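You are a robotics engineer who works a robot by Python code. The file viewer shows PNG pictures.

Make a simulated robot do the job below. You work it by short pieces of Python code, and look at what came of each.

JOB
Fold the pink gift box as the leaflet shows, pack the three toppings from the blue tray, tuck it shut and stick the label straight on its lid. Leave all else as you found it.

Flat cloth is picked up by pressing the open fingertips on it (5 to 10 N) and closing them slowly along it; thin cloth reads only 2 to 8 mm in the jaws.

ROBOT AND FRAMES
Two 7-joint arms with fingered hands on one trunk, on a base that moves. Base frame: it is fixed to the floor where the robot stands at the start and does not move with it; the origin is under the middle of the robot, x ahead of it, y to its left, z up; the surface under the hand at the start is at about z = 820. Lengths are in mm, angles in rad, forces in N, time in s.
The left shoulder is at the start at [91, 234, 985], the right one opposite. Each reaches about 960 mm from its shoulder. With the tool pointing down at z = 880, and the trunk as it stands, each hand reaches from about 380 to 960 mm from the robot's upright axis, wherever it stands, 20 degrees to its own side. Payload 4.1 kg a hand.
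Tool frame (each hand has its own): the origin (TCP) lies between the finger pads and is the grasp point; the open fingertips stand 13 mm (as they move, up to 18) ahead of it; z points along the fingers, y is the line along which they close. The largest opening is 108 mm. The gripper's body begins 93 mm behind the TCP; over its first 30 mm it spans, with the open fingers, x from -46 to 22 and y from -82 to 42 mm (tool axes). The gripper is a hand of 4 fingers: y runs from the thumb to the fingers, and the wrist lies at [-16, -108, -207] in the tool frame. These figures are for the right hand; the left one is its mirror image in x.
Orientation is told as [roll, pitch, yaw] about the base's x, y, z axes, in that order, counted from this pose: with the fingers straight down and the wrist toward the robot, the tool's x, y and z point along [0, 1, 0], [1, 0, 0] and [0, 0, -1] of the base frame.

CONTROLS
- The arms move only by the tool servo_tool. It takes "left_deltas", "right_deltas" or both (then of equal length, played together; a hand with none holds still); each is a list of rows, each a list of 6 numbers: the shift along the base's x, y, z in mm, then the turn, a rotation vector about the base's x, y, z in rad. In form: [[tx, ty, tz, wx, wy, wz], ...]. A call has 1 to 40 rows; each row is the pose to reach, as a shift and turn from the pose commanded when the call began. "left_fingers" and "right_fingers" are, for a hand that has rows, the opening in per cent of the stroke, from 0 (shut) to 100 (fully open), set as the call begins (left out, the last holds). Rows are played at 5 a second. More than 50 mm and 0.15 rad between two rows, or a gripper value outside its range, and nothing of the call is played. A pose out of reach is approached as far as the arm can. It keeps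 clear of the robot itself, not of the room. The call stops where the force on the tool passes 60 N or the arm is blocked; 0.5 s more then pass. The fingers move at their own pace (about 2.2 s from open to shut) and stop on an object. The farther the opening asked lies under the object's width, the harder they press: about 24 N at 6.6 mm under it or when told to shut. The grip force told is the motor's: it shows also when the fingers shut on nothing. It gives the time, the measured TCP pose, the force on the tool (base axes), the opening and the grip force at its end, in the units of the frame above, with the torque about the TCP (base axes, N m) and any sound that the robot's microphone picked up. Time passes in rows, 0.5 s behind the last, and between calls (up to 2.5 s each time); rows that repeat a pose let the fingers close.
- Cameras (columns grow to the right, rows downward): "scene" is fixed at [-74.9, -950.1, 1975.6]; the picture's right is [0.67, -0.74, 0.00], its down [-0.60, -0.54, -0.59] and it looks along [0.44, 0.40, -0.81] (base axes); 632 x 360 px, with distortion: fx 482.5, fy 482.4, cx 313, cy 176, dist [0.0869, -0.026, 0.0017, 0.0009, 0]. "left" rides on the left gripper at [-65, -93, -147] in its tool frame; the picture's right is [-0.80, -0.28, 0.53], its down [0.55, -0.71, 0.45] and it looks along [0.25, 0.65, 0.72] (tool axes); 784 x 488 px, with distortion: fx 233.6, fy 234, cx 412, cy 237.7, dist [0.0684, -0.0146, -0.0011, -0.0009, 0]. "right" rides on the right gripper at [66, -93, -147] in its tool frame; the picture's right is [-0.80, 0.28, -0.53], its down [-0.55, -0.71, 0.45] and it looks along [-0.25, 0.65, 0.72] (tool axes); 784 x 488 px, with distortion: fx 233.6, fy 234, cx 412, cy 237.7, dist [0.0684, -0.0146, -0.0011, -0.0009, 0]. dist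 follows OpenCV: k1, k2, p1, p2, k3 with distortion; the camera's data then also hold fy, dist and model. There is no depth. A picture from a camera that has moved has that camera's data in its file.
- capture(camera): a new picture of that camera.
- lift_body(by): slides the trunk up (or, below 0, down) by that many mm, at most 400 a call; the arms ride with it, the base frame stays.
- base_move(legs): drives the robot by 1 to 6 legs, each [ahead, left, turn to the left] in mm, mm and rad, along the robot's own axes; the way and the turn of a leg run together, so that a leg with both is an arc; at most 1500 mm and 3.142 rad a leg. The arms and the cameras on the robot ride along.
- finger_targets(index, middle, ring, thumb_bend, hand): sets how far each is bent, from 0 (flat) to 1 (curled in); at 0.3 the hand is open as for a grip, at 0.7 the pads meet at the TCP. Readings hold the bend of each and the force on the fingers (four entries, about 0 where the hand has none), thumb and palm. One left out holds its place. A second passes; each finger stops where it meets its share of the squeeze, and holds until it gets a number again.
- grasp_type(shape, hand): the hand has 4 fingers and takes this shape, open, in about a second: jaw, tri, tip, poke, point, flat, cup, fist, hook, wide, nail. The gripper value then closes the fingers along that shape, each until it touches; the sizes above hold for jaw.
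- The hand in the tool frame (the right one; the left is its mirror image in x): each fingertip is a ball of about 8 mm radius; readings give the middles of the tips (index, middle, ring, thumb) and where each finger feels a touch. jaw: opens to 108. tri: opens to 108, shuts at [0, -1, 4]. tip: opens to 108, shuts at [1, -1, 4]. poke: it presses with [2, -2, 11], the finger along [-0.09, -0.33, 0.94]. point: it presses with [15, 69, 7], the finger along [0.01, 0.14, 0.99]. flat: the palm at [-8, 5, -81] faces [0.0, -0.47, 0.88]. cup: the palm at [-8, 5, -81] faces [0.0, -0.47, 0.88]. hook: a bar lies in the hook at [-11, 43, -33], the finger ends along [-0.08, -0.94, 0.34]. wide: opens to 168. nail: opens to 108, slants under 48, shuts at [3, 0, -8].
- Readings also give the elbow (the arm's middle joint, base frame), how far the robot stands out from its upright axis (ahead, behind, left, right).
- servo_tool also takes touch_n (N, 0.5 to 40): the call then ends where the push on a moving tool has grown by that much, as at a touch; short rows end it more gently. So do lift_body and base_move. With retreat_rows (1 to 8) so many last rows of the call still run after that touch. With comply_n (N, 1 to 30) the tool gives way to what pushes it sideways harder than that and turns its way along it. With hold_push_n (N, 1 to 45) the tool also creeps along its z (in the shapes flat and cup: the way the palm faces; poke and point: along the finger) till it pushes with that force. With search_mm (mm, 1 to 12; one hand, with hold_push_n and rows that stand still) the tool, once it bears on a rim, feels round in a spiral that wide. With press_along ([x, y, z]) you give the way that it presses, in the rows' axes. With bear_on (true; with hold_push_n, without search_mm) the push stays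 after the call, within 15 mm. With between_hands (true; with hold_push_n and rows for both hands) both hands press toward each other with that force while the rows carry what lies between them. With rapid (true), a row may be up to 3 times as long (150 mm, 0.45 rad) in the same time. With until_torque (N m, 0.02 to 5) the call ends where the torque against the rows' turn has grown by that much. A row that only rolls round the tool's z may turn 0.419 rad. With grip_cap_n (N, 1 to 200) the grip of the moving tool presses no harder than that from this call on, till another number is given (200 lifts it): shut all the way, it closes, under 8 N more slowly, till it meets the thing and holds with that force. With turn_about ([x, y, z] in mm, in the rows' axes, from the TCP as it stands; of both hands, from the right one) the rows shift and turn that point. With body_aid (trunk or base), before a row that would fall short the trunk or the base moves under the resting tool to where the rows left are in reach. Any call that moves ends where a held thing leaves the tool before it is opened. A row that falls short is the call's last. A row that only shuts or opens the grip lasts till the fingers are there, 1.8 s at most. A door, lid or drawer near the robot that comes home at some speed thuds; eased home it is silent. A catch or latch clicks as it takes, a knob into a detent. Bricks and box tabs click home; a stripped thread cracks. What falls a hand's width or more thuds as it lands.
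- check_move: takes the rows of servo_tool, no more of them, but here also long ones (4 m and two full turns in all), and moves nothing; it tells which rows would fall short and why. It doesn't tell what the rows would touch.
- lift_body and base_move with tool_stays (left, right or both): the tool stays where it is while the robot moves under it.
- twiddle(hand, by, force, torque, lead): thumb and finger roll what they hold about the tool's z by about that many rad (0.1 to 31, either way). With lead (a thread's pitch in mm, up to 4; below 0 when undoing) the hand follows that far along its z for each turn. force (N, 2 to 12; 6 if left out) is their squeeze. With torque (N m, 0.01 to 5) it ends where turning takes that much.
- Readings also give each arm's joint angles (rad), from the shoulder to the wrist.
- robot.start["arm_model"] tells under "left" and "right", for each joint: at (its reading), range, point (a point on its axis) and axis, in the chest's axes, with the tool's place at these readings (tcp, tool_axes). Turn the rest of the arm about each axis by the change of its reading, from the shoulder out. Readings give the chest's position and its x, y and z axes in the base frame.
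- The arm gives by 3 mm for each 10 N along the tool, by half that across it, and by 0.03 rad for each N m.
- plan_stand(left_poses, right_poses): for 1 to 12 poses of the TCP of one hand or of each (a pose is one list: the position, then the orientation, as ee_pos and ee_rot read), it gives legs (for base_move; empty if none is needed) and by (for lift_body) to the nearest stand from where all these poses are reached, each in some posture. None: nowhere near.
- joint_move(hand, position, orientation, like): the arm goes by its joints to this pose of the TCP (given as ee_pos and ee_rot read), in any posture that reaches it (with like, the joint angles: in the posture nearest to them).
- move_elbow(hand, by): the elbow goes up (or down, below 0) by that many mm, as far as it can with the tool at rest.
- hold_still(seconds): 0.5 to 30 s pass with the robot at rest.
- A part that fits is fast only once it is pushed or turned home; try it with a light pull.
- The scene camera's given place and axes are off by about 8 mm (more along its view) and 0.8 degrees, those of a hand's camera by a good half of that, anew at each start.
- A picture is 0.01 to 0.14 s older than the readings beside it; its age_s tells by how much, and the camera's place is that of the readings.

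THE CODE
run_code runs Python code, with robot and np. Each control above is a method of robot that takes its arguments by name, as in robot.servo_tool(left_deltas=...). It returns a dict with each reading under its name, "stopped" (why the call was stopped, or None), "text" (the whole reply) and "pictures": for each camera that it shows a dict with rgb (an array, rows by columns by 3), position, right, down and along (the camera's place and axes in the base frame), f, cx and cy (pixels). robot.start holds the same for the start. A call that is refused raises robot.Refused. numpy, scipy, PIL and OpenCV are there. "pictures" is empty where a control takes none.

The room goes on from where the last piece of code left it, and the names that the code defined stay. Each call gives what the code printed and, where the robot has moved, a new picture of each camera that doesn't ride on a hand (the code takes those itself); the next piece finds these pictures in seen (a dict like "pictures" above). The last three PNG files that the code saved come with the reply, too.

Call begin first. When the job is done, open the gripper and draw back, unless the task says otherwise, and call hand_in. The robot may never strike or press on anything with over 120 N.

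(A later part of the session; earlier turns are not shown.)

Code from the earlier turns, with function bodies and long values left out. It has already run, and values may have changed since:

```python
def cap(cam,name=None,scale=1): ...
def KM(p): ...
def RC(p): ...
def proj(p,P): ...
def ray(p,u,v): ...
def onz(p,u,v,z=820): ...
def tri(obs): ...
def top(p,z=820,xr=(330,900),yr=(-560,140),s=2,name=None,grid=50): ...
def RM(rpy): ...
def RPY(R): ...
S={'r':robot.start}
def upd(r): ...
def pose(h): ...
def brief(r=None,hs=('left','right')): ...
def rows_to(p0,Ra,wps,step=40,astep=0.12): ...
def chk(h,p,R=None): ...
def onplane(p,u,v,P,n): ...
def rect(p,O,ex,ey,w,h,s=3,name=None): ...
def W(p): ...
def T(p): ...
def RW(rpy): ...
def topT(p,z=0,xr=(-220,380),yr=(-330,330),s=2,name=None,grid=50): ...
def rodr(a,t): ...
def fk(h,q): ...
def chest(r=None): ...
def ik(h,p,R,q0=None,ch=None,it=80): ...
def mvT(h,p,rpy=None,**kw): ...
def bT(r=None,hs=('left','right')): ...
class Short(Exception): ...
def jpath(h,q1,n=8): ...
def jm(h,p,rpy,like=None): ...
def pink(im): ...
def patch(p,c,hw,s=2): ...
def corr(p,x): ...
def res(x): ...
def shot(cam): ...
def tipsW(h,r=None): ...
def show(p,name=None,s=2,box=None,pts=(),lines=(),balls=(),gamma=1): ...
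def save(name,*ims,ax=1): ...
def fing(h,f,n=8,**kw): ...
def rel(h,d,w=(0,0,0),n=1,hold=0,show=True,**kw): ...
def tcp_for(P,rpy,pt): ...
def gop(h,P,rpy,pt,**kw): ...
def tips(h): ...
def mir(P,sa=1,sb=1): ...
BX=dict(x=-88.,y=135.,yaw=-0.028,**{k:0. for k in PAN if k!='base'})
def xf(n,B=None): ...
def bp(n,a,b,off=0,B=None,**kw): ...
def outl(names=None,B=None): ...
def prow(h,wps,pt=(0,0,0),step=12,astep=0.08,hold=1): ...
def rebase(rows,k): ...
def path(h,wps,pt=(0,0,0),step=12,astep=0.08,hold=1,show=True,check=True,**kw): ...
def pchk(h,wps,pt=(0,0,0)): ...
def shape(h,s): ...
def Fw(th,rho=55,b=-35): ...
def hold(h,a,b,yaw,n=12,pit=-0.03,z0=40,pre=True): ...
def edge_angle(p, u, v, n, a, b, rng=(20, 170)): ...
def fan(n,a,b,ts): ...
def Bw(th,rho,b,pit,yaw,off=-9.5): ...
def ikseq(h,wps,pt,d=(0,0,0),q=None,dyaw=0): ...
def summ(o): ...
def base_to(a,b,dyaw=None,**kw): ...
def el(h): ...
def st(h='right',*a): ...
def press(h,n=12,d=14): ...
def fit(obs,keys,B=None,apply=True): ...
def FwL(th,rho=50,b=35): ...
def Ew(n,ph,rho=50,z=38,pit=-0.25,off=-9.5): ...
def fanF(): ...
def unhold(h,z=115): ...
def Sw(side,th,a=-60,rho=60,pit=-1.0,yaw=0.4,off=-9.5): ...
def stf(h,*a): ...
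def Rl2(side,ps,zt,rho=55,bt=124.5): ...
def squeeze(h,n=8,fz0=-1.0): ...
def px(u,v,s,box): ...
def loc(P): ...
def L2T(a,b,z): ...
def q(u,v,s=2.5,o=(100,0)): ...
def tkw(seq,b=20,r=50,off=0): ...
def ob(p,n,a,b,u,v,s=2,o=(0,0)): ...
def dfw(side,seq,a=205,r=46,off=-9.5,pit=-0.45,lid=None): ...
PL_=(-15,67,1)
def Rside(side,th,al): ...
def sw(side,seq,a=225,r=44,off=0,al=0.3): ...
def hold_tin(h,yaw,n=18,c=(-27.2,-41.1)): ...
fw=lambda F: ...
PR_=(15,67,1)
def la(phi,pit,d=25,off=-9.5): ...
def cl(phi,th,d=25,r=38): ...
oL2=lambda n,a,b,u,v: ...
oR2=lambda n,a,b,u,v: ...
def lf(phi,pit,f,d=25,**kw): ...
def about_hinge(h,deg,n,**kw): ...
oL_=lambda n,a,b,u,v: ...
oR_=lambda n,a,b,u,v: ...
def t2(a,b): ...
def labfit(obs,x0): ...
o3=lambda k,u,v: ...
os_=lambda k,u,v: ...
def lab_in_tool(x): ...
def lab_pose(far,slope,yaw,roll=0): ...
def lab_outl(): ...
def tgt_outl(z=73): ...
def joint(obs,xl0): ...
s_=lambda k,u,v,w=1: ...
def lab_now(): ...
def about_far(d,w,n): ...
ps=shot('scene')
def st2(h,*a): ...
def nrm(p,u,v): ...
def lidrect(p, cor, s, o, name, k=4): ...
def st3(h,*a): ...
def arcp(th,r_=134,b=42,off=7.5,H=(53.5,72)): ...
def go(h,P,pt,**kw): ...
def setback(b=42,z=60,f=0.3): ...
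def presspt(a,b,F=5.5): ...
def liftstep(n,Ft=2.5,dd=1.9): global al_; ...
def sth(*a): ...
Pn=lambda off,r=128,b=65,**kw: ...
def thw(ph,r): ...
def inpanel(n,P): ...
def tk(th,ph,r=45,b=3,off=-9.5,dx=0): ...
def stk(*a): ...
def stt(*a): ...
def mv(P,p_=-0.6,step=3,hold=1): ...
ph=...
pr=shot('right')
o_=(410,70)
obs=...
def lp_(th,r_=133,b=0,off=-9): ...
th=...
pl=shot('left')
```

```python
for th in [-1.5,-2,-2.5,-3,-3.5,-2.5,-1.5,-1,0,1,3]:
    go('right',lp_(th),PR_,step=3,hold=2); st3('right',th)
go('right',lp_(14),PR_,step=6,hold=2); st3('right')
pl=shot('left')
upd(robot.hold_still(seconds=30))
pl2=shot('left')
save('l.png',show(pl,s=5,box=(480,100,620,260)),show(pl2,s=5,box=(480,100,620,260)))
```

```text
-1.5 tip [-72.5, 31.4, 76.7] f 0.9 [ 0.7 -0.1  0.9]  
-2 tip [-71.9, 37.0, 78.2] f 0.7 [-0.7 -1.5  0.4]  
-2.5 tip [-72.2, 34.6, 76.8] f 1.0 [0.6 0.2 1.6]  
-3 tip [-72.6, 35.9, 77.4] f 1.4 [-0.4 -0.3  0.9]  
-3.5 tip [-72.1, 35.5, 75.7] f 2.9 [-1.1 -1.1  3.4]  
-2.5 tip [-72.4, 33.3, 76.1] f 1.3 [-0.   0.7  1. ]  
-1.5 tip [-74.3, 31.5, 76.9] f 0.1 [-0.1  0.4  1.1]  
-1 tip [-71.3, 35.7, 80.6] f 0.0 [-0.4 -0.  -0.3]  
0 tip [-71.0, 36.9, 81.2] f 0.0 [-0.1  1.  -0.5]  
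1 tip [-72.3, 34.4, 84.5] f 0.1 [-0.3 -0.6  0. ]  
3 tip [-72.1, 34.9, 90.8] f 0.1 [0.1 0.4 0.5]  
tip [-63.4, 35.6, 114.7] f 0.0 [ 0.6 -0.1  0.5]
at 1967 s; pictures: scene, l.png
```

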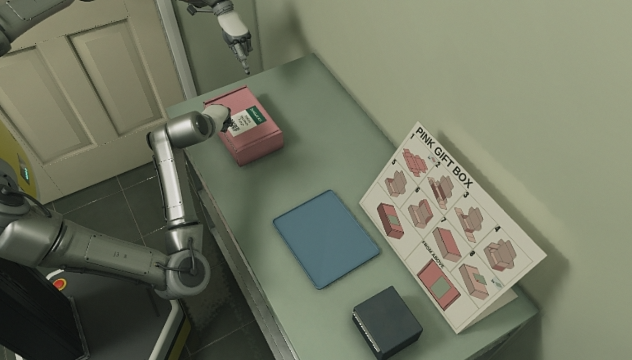

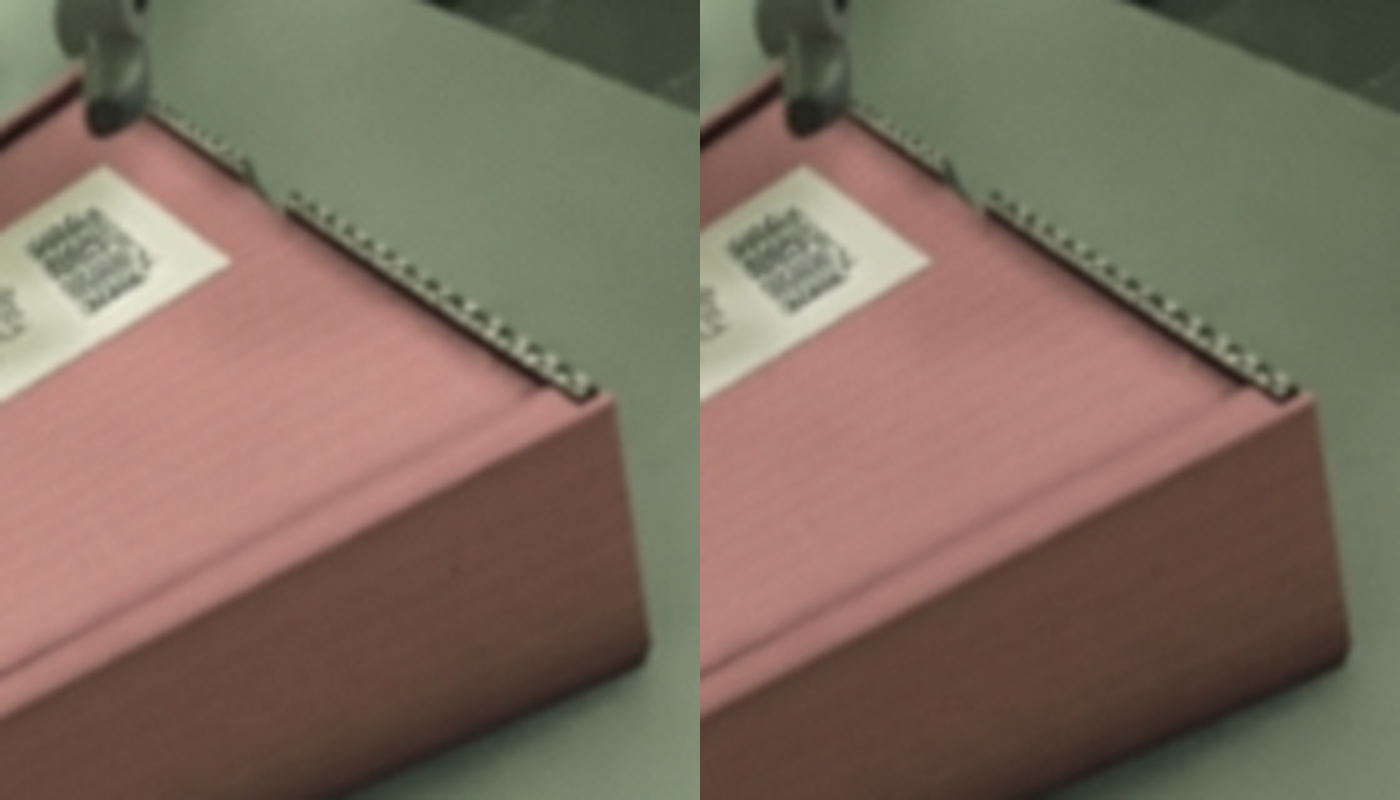

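```python
BX.update(lid=91,tuck=89)
for la_,lb_ in [(0,-20),(45,-20),(45,-48),(45,8),(22,8),(22,-48),(0,-48),(0,8),(-24,8),(-24,-20),(-24,-48),(-48,-48),(-48,8),(-48,-20)]:
    q_=L2T(la_,lb_,80); presspt(round(q_[0],1),round(q_[1],1),F=5.5)
go('right',(-60,20,125),PR_)
pl=shot('left')
show(pl,'l.png',s=6,box=(410,80,620,300))
```

```text
(np.float64(-13.4), np.float64(16.2)) tip [-14.2, 17.9, 75.8] f 7.1 [-0.8 -0.6  6.9]  
(np.float64(31.6), np.float64(17.3)) tip [31.9, 17.0, 78.6] f 7.2 [ 0.3 -0.5  7.3]  
(np.float64(32.3), np.float64(-10.7)) tip [32.0, -11.1, 78.3] f 6.7 [-0.4  0.1  6.3]  
(np.float64(30.9), np.float64(45.2)) tip [30.0, 44.7, 78.6] f 6.7 [-0.1  0.8  6.6]  
(np.float64(8.0), np.float64(44.7)) tip [9.7, 44.7, 78.4] f 6.4 [ 0.3 -0.2  6.1]  
(np.float64(9.3), np.float64(-11.3)) tip [8.7, -11.6, 76.9] f 6.8 [ 0.6 -1.   6.5]  
(np.float64(-12.7), np.float64(-11.8)) tip [-10.4, -12.9, 77.5] f 5.3 [ 0.1 -0.3  3.9]  
(np.float64(-14.0), np.float64(44.2)) tip [-14.5, 44.9, 76.6] f 6.8 [ 0.3 -0.5  6.8]  
(np.float64(-38.0), np.float64(43.6)) tip [-37.7, 46.7, 76.9] f 6.0 [-0.5 -0.7  5.3]  
(np.float64(-37.4), np.float64(15.6)) tip [-39.2, 16.6, 76.2] f 6.7 [-1.1  0.1  6.4]  
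(np.float64(-36.7), np.float64(-12.4)) tip [-36.4, -11.7, 77.5] f 6.9 [-1.   0.1  7.4]  
(np.float64(-60.7), np.float64(-13.0)) tip [-61.0, -10.5, 76.6] f 6.9 [-0.9  0.2  7.2]  
(np.float64(-62.0), np.float64(43.0)) tip [-62.3, 44.3, 74.9] f 6.9 [-0.3  1.   7.3]  
(np.float64(-61.4), np.float64(15.0)) tip [-62.9, 15.1, 74.8] f 5.4 [1.2 1.2 6.1]
at 2082 s; pictures: scene, l.png
```

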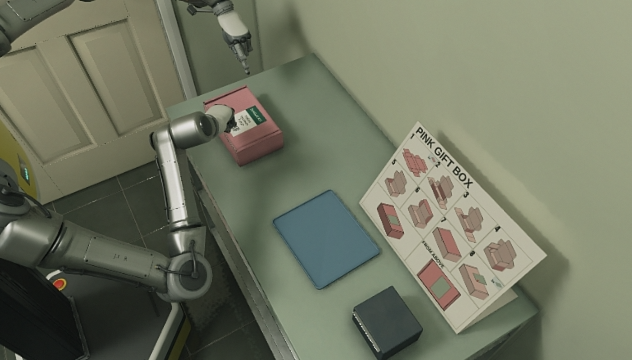

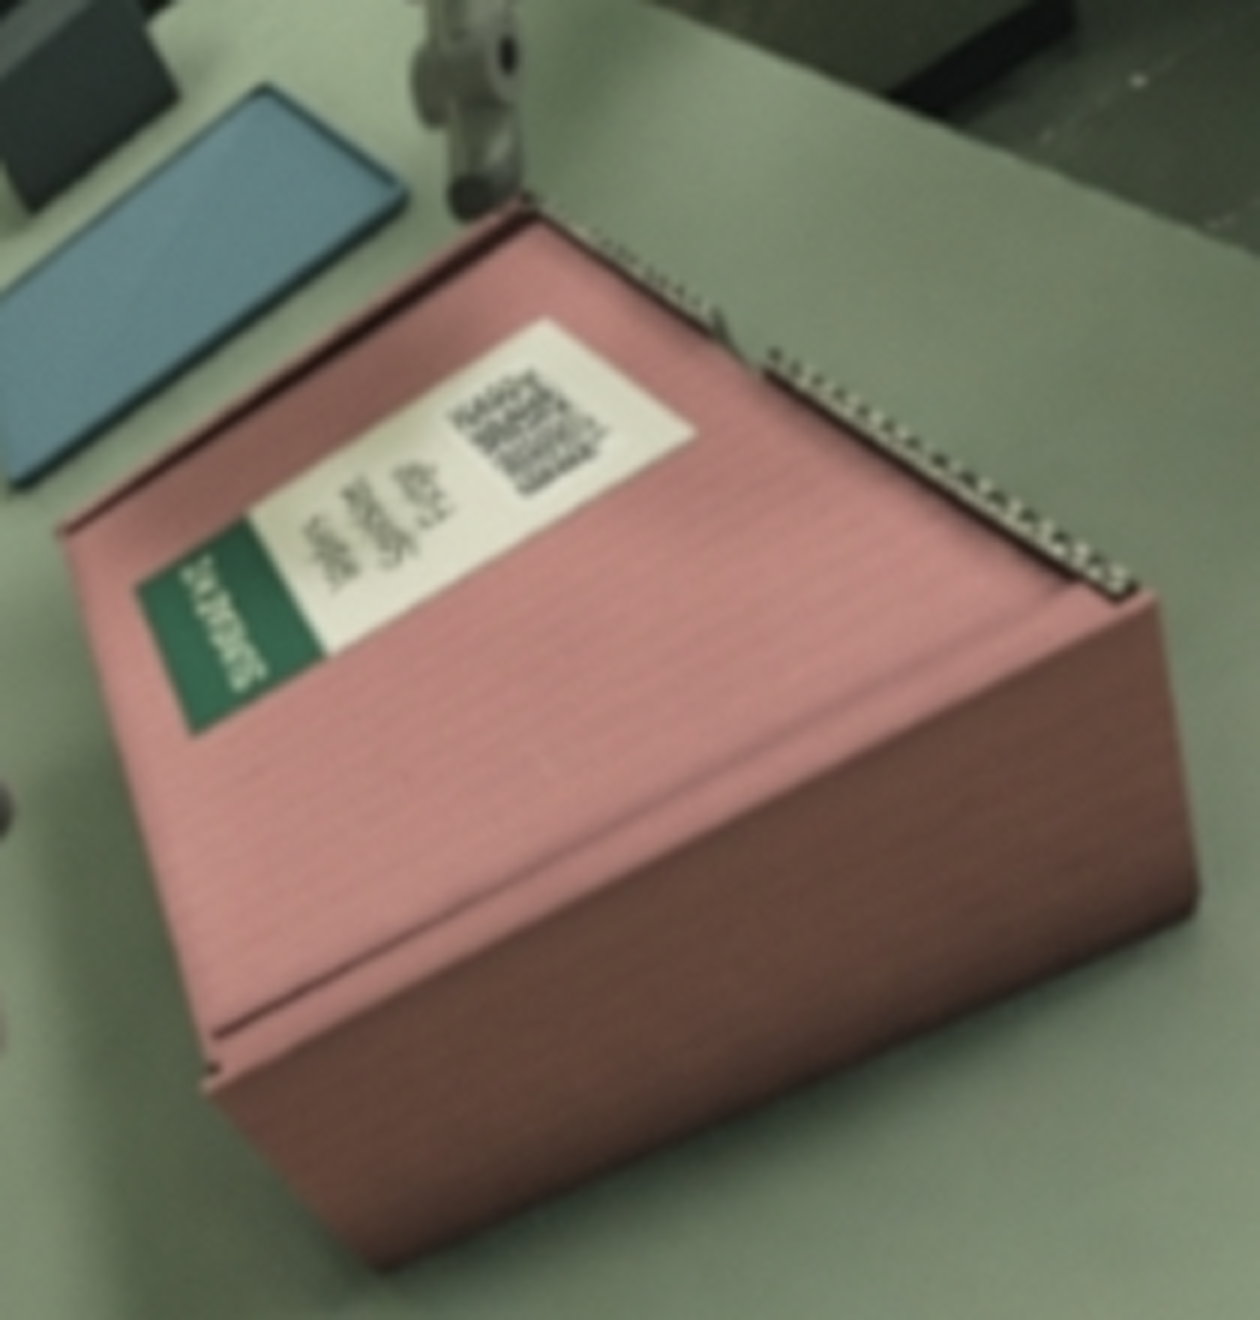

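```python
for la_,lb_ in [(38,-42),(38,2),(-38,2),(-38,-42),(0,-20)]:
    q_=L2T(la_,lb_,80); presspt(round(float(q_[0]),1),round(float(q_[1]),1),F=9)
go('right',(-20,10,130),PR_)
path('right',[((-10,-60,170),[0,-0.1,0.75])],pt=PR_,show=False)
path('left',[((62,150,150),None)],pt=PL_,show=False)
pl=shot('left'); pr=shot('right')
show(pr,'r.png',s=2)
topT(pl,71.5,(-120,90),(-110,180),4,'a.png',25)
topT(pr,71.5,(-120,90),(-110,180),4,'b.png',25)
```

```text
(25.2, -4.9) tip [27.4, -3.9, 77.6] f 10.1 [-0.3 -2.8 10.6]  
(24.1, 39.1) tip [23.9, 39.4, 77.4] f 10.7 [-1.2 -0.4 11.5]  
(-51.9, 37.2) tip [-50.8, 38.2, 74.9] f 11.4 [-2.5 -0.3 11.6]  
(-50.8, -6.7) tip [-49.0, -4.0, 75.2] f 9.8 [-1.1 -1.2  9.3]  
(-13.4, 16.2) tip [-11.9, 16.5, 76.3] f 10.1 [-0.7 -0.1  9.9]
at 2135 s; pictures: scene, r.png, a.png, b.png
```

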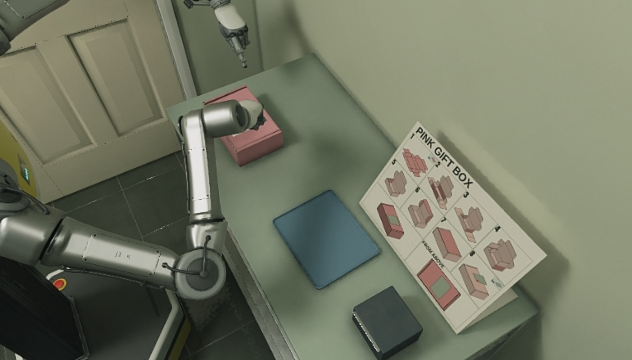

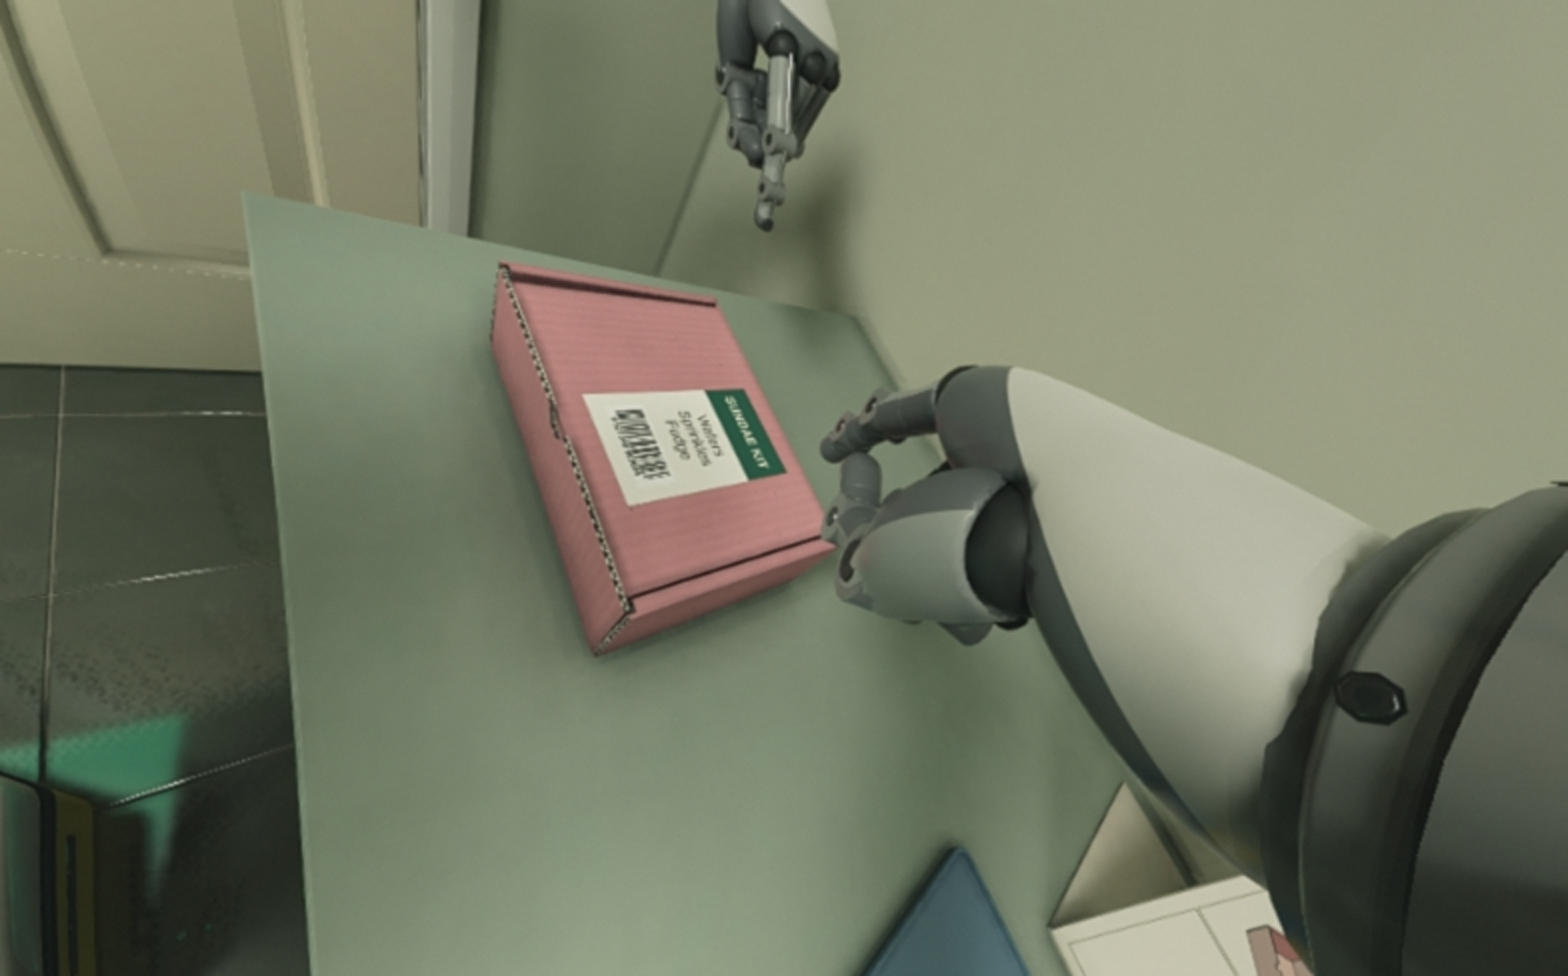

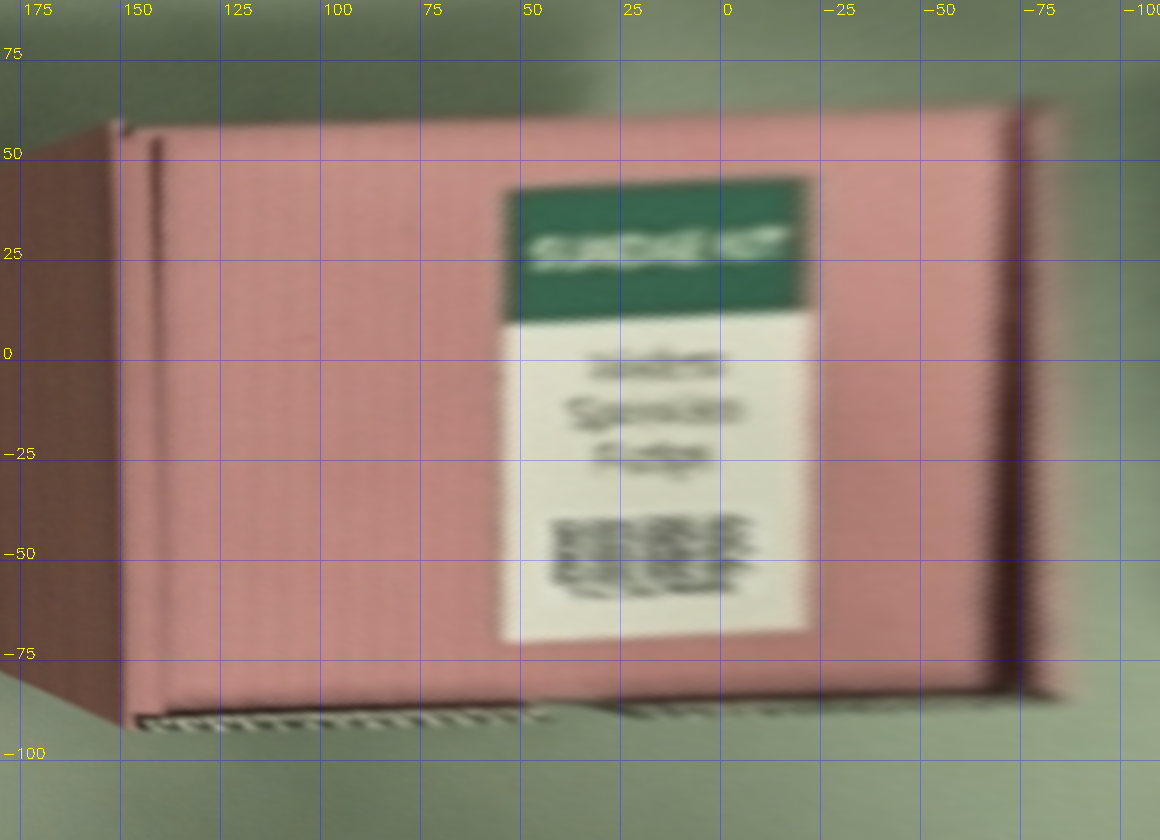

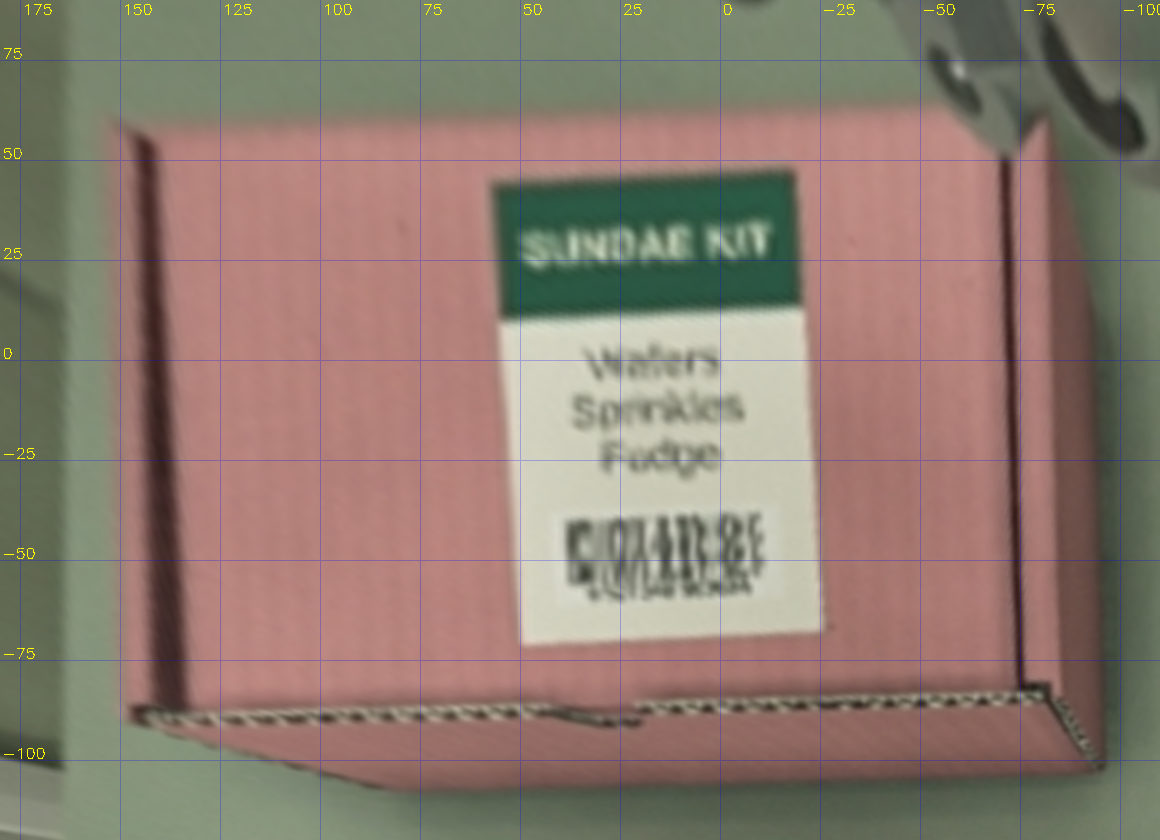

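```python
path('right',[((-40,-90,240),None),((-150,-190,250),[0,-0.1,0.6])],pt=PR_,show=False)
shape('right','jaw'); fing('right',100,n=6,grip_cap_n=200)
try: path('left',[((40,160,240),None),((-110,175,250),[0,-0.15,-0.9])],pt=PL_,show=False)
except Short as e: print('Short',e)
shape('left','jaw'); fing('left',100,n=6,grip_cap_n=200)
print(tips('left'),tips('right'),el('left'),el('right'),S['r']['left_grip_width'],S['r']['right_grip_width'])
pl=shot('left')
upd(robot.hold_still(seconds=30)); upd(robot.hold_still(seconds=30)); st3('left'); st3('right')
pl2=shot('left'); pr=shot('right'); ps=shot('scene')
show(pl2,'l.png',s=2); show(pr,'r.png',s=2); show(ps,'a.png',s=2.2)
```

```text
Traceback (most recent call last):
  File "code245", line 1, in <module>
    path('right',[((-40,-90,240),None),((-150,-190,250),[0,-0.1,0.6])],pt=PR_,show=False)
    ~~~~^^^^^^^^^^^^^^^^^^^^^^^^^^^^^^^^^^^^^^^^^^^^^^^^^^^^^^^^^^^^^^^^^^^^^^^^^^^^^^^^^
  File "code29", line 47, in path
    if 'every row is in reach' not in t: raise Short(t)
                                         ^^^^^^^^^^^^^^
Short: right hand would fall short: row 19, 20, 21 (row 19: joint 4, 6 at its end (1 is at the shoulder); short by 10.0 mm and 0.017 rad; another posture of the arm reaches the last pose; with body_aid the robot looks for a place from which the rows are in reach)
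right fingertips at the last pose, as now bent (base frame): [[331.0, -292.0, 1071.0], [260.0, -340.0, 1124.0], [262.0, -356.0, 1131.0], [297.0, -306.0, 1096.0]]
at 2135 s; pictures: scene
```

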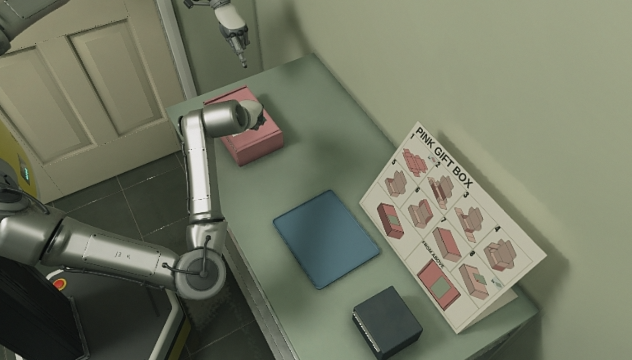

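```python
path('right',[((-40,-90,220),None),((-90,-200,225),[0,-0.25,0.6])],pt=PR_,show=False)
shape('right','jaw'); fing('right',100,n=6,grip_cap_n=200)
try: path('left',[((40,160,240),None),((-110,175,250),[0,-0.15,-0.9])],pt=PL_,show=False)
except Short as e: print('Short',e)
shape('left','jaw'); fing('left',100,n=6,grip_cap_n=200)
print(tips('left'),tips('right'),el('left'),el('right'),S['r']['left_grip_width'],S['r']['right_grip_width'])
pl=shot('left')
upd(robot.hold_still(seconds=30)); upd(robot.hold_still(seconds=30)); st3('left'); st3('right')
pl2=shot('left'); pr=shot('right'); ps=shot('scene')
show(pl2,'l.png',s=2); show(pr,'r.png',s=2); show(ps,'a.png',s=2.2)
```

```text
[[-112.3   183.03  245.2 ]
 [ -97.53  195.31  245.44]
 [ -84.24  206.36  249.51]
 [-175.29  288.93  229.45]] [[ -90.24 -208.5   221.44]
 [ -79.33 -223.93  221.08]
 [ -71.04 -238.75  224.7 ]
 [-180.8  -289.36  193.39]] [-469.  541.  557.] [-463. -569.  212.] 106.8 105.9
tip [-112.3, 183.0, 245.2] f 0.0 [0.3 1.1 0.5]  
tip [-90.2, -208.5, 221.4] f 0.1 [-0.3  0.2  0.5]
at 2210 s; pictures: scene, l.png, r.png, a.png
```

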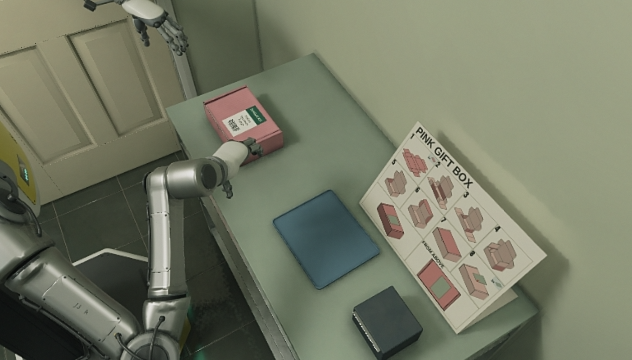

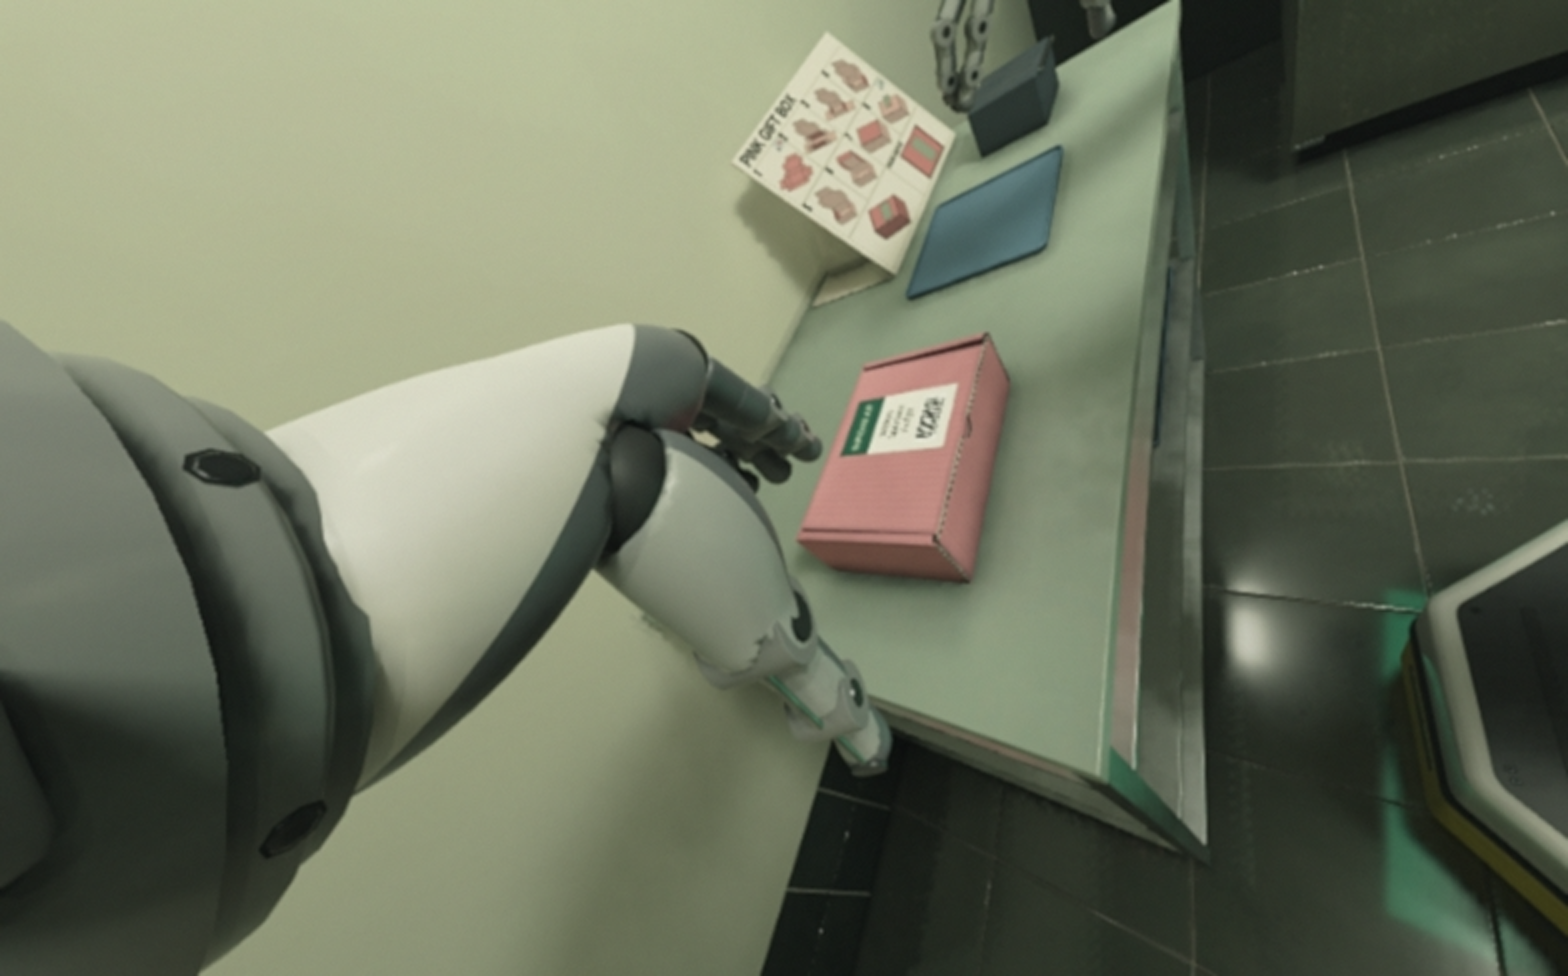

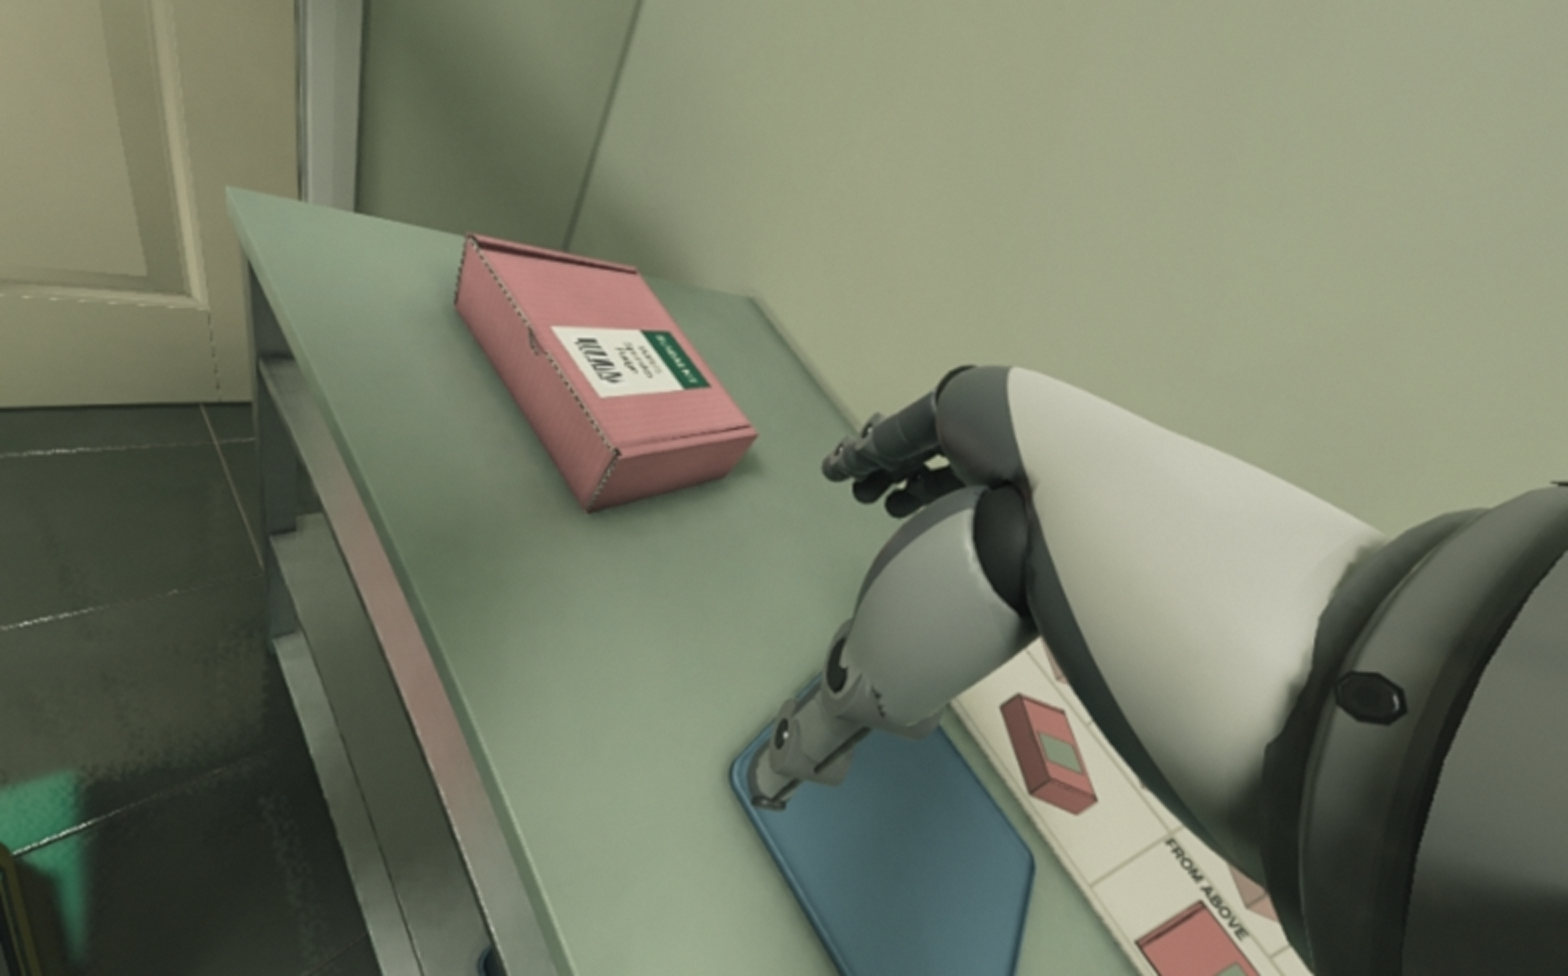

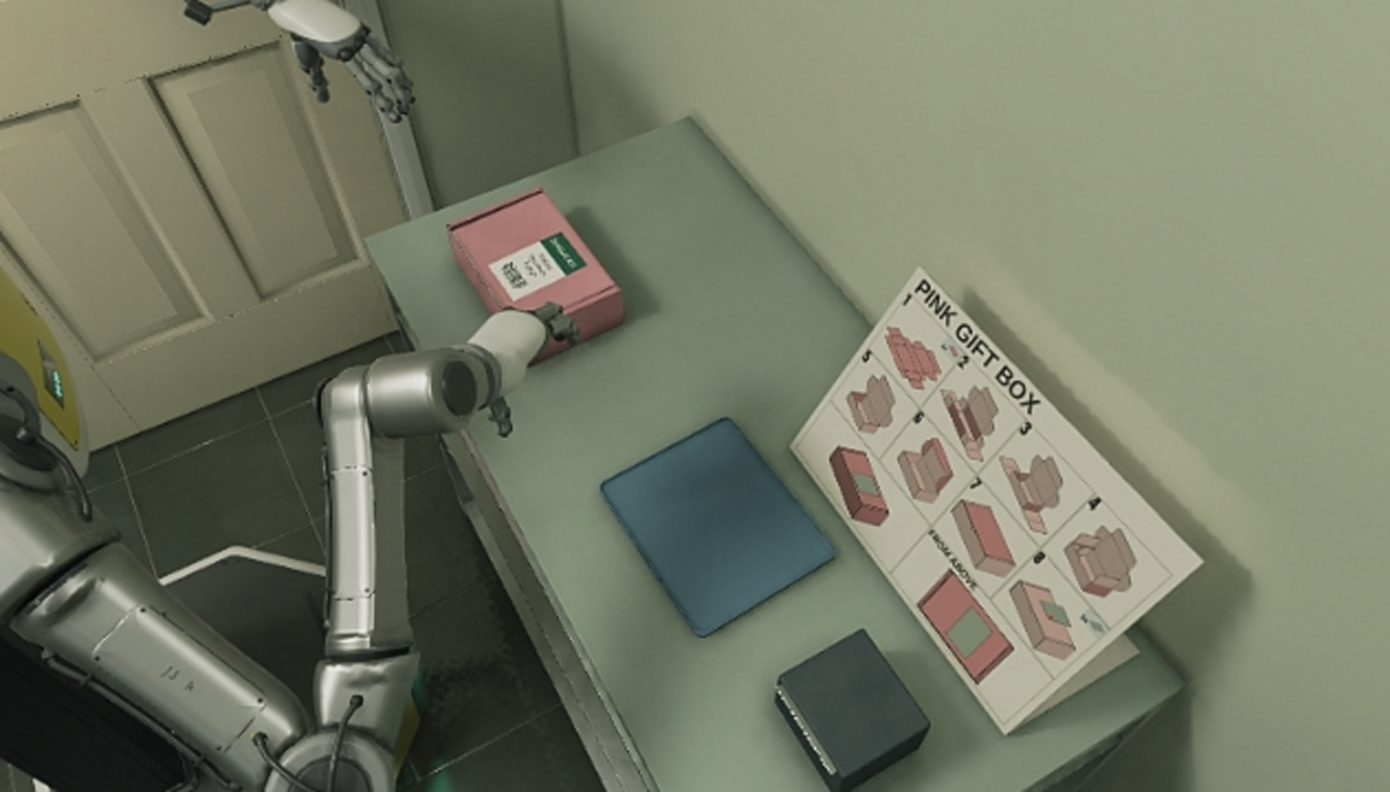

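Request:
hand_in()

```text
Handed in.
```

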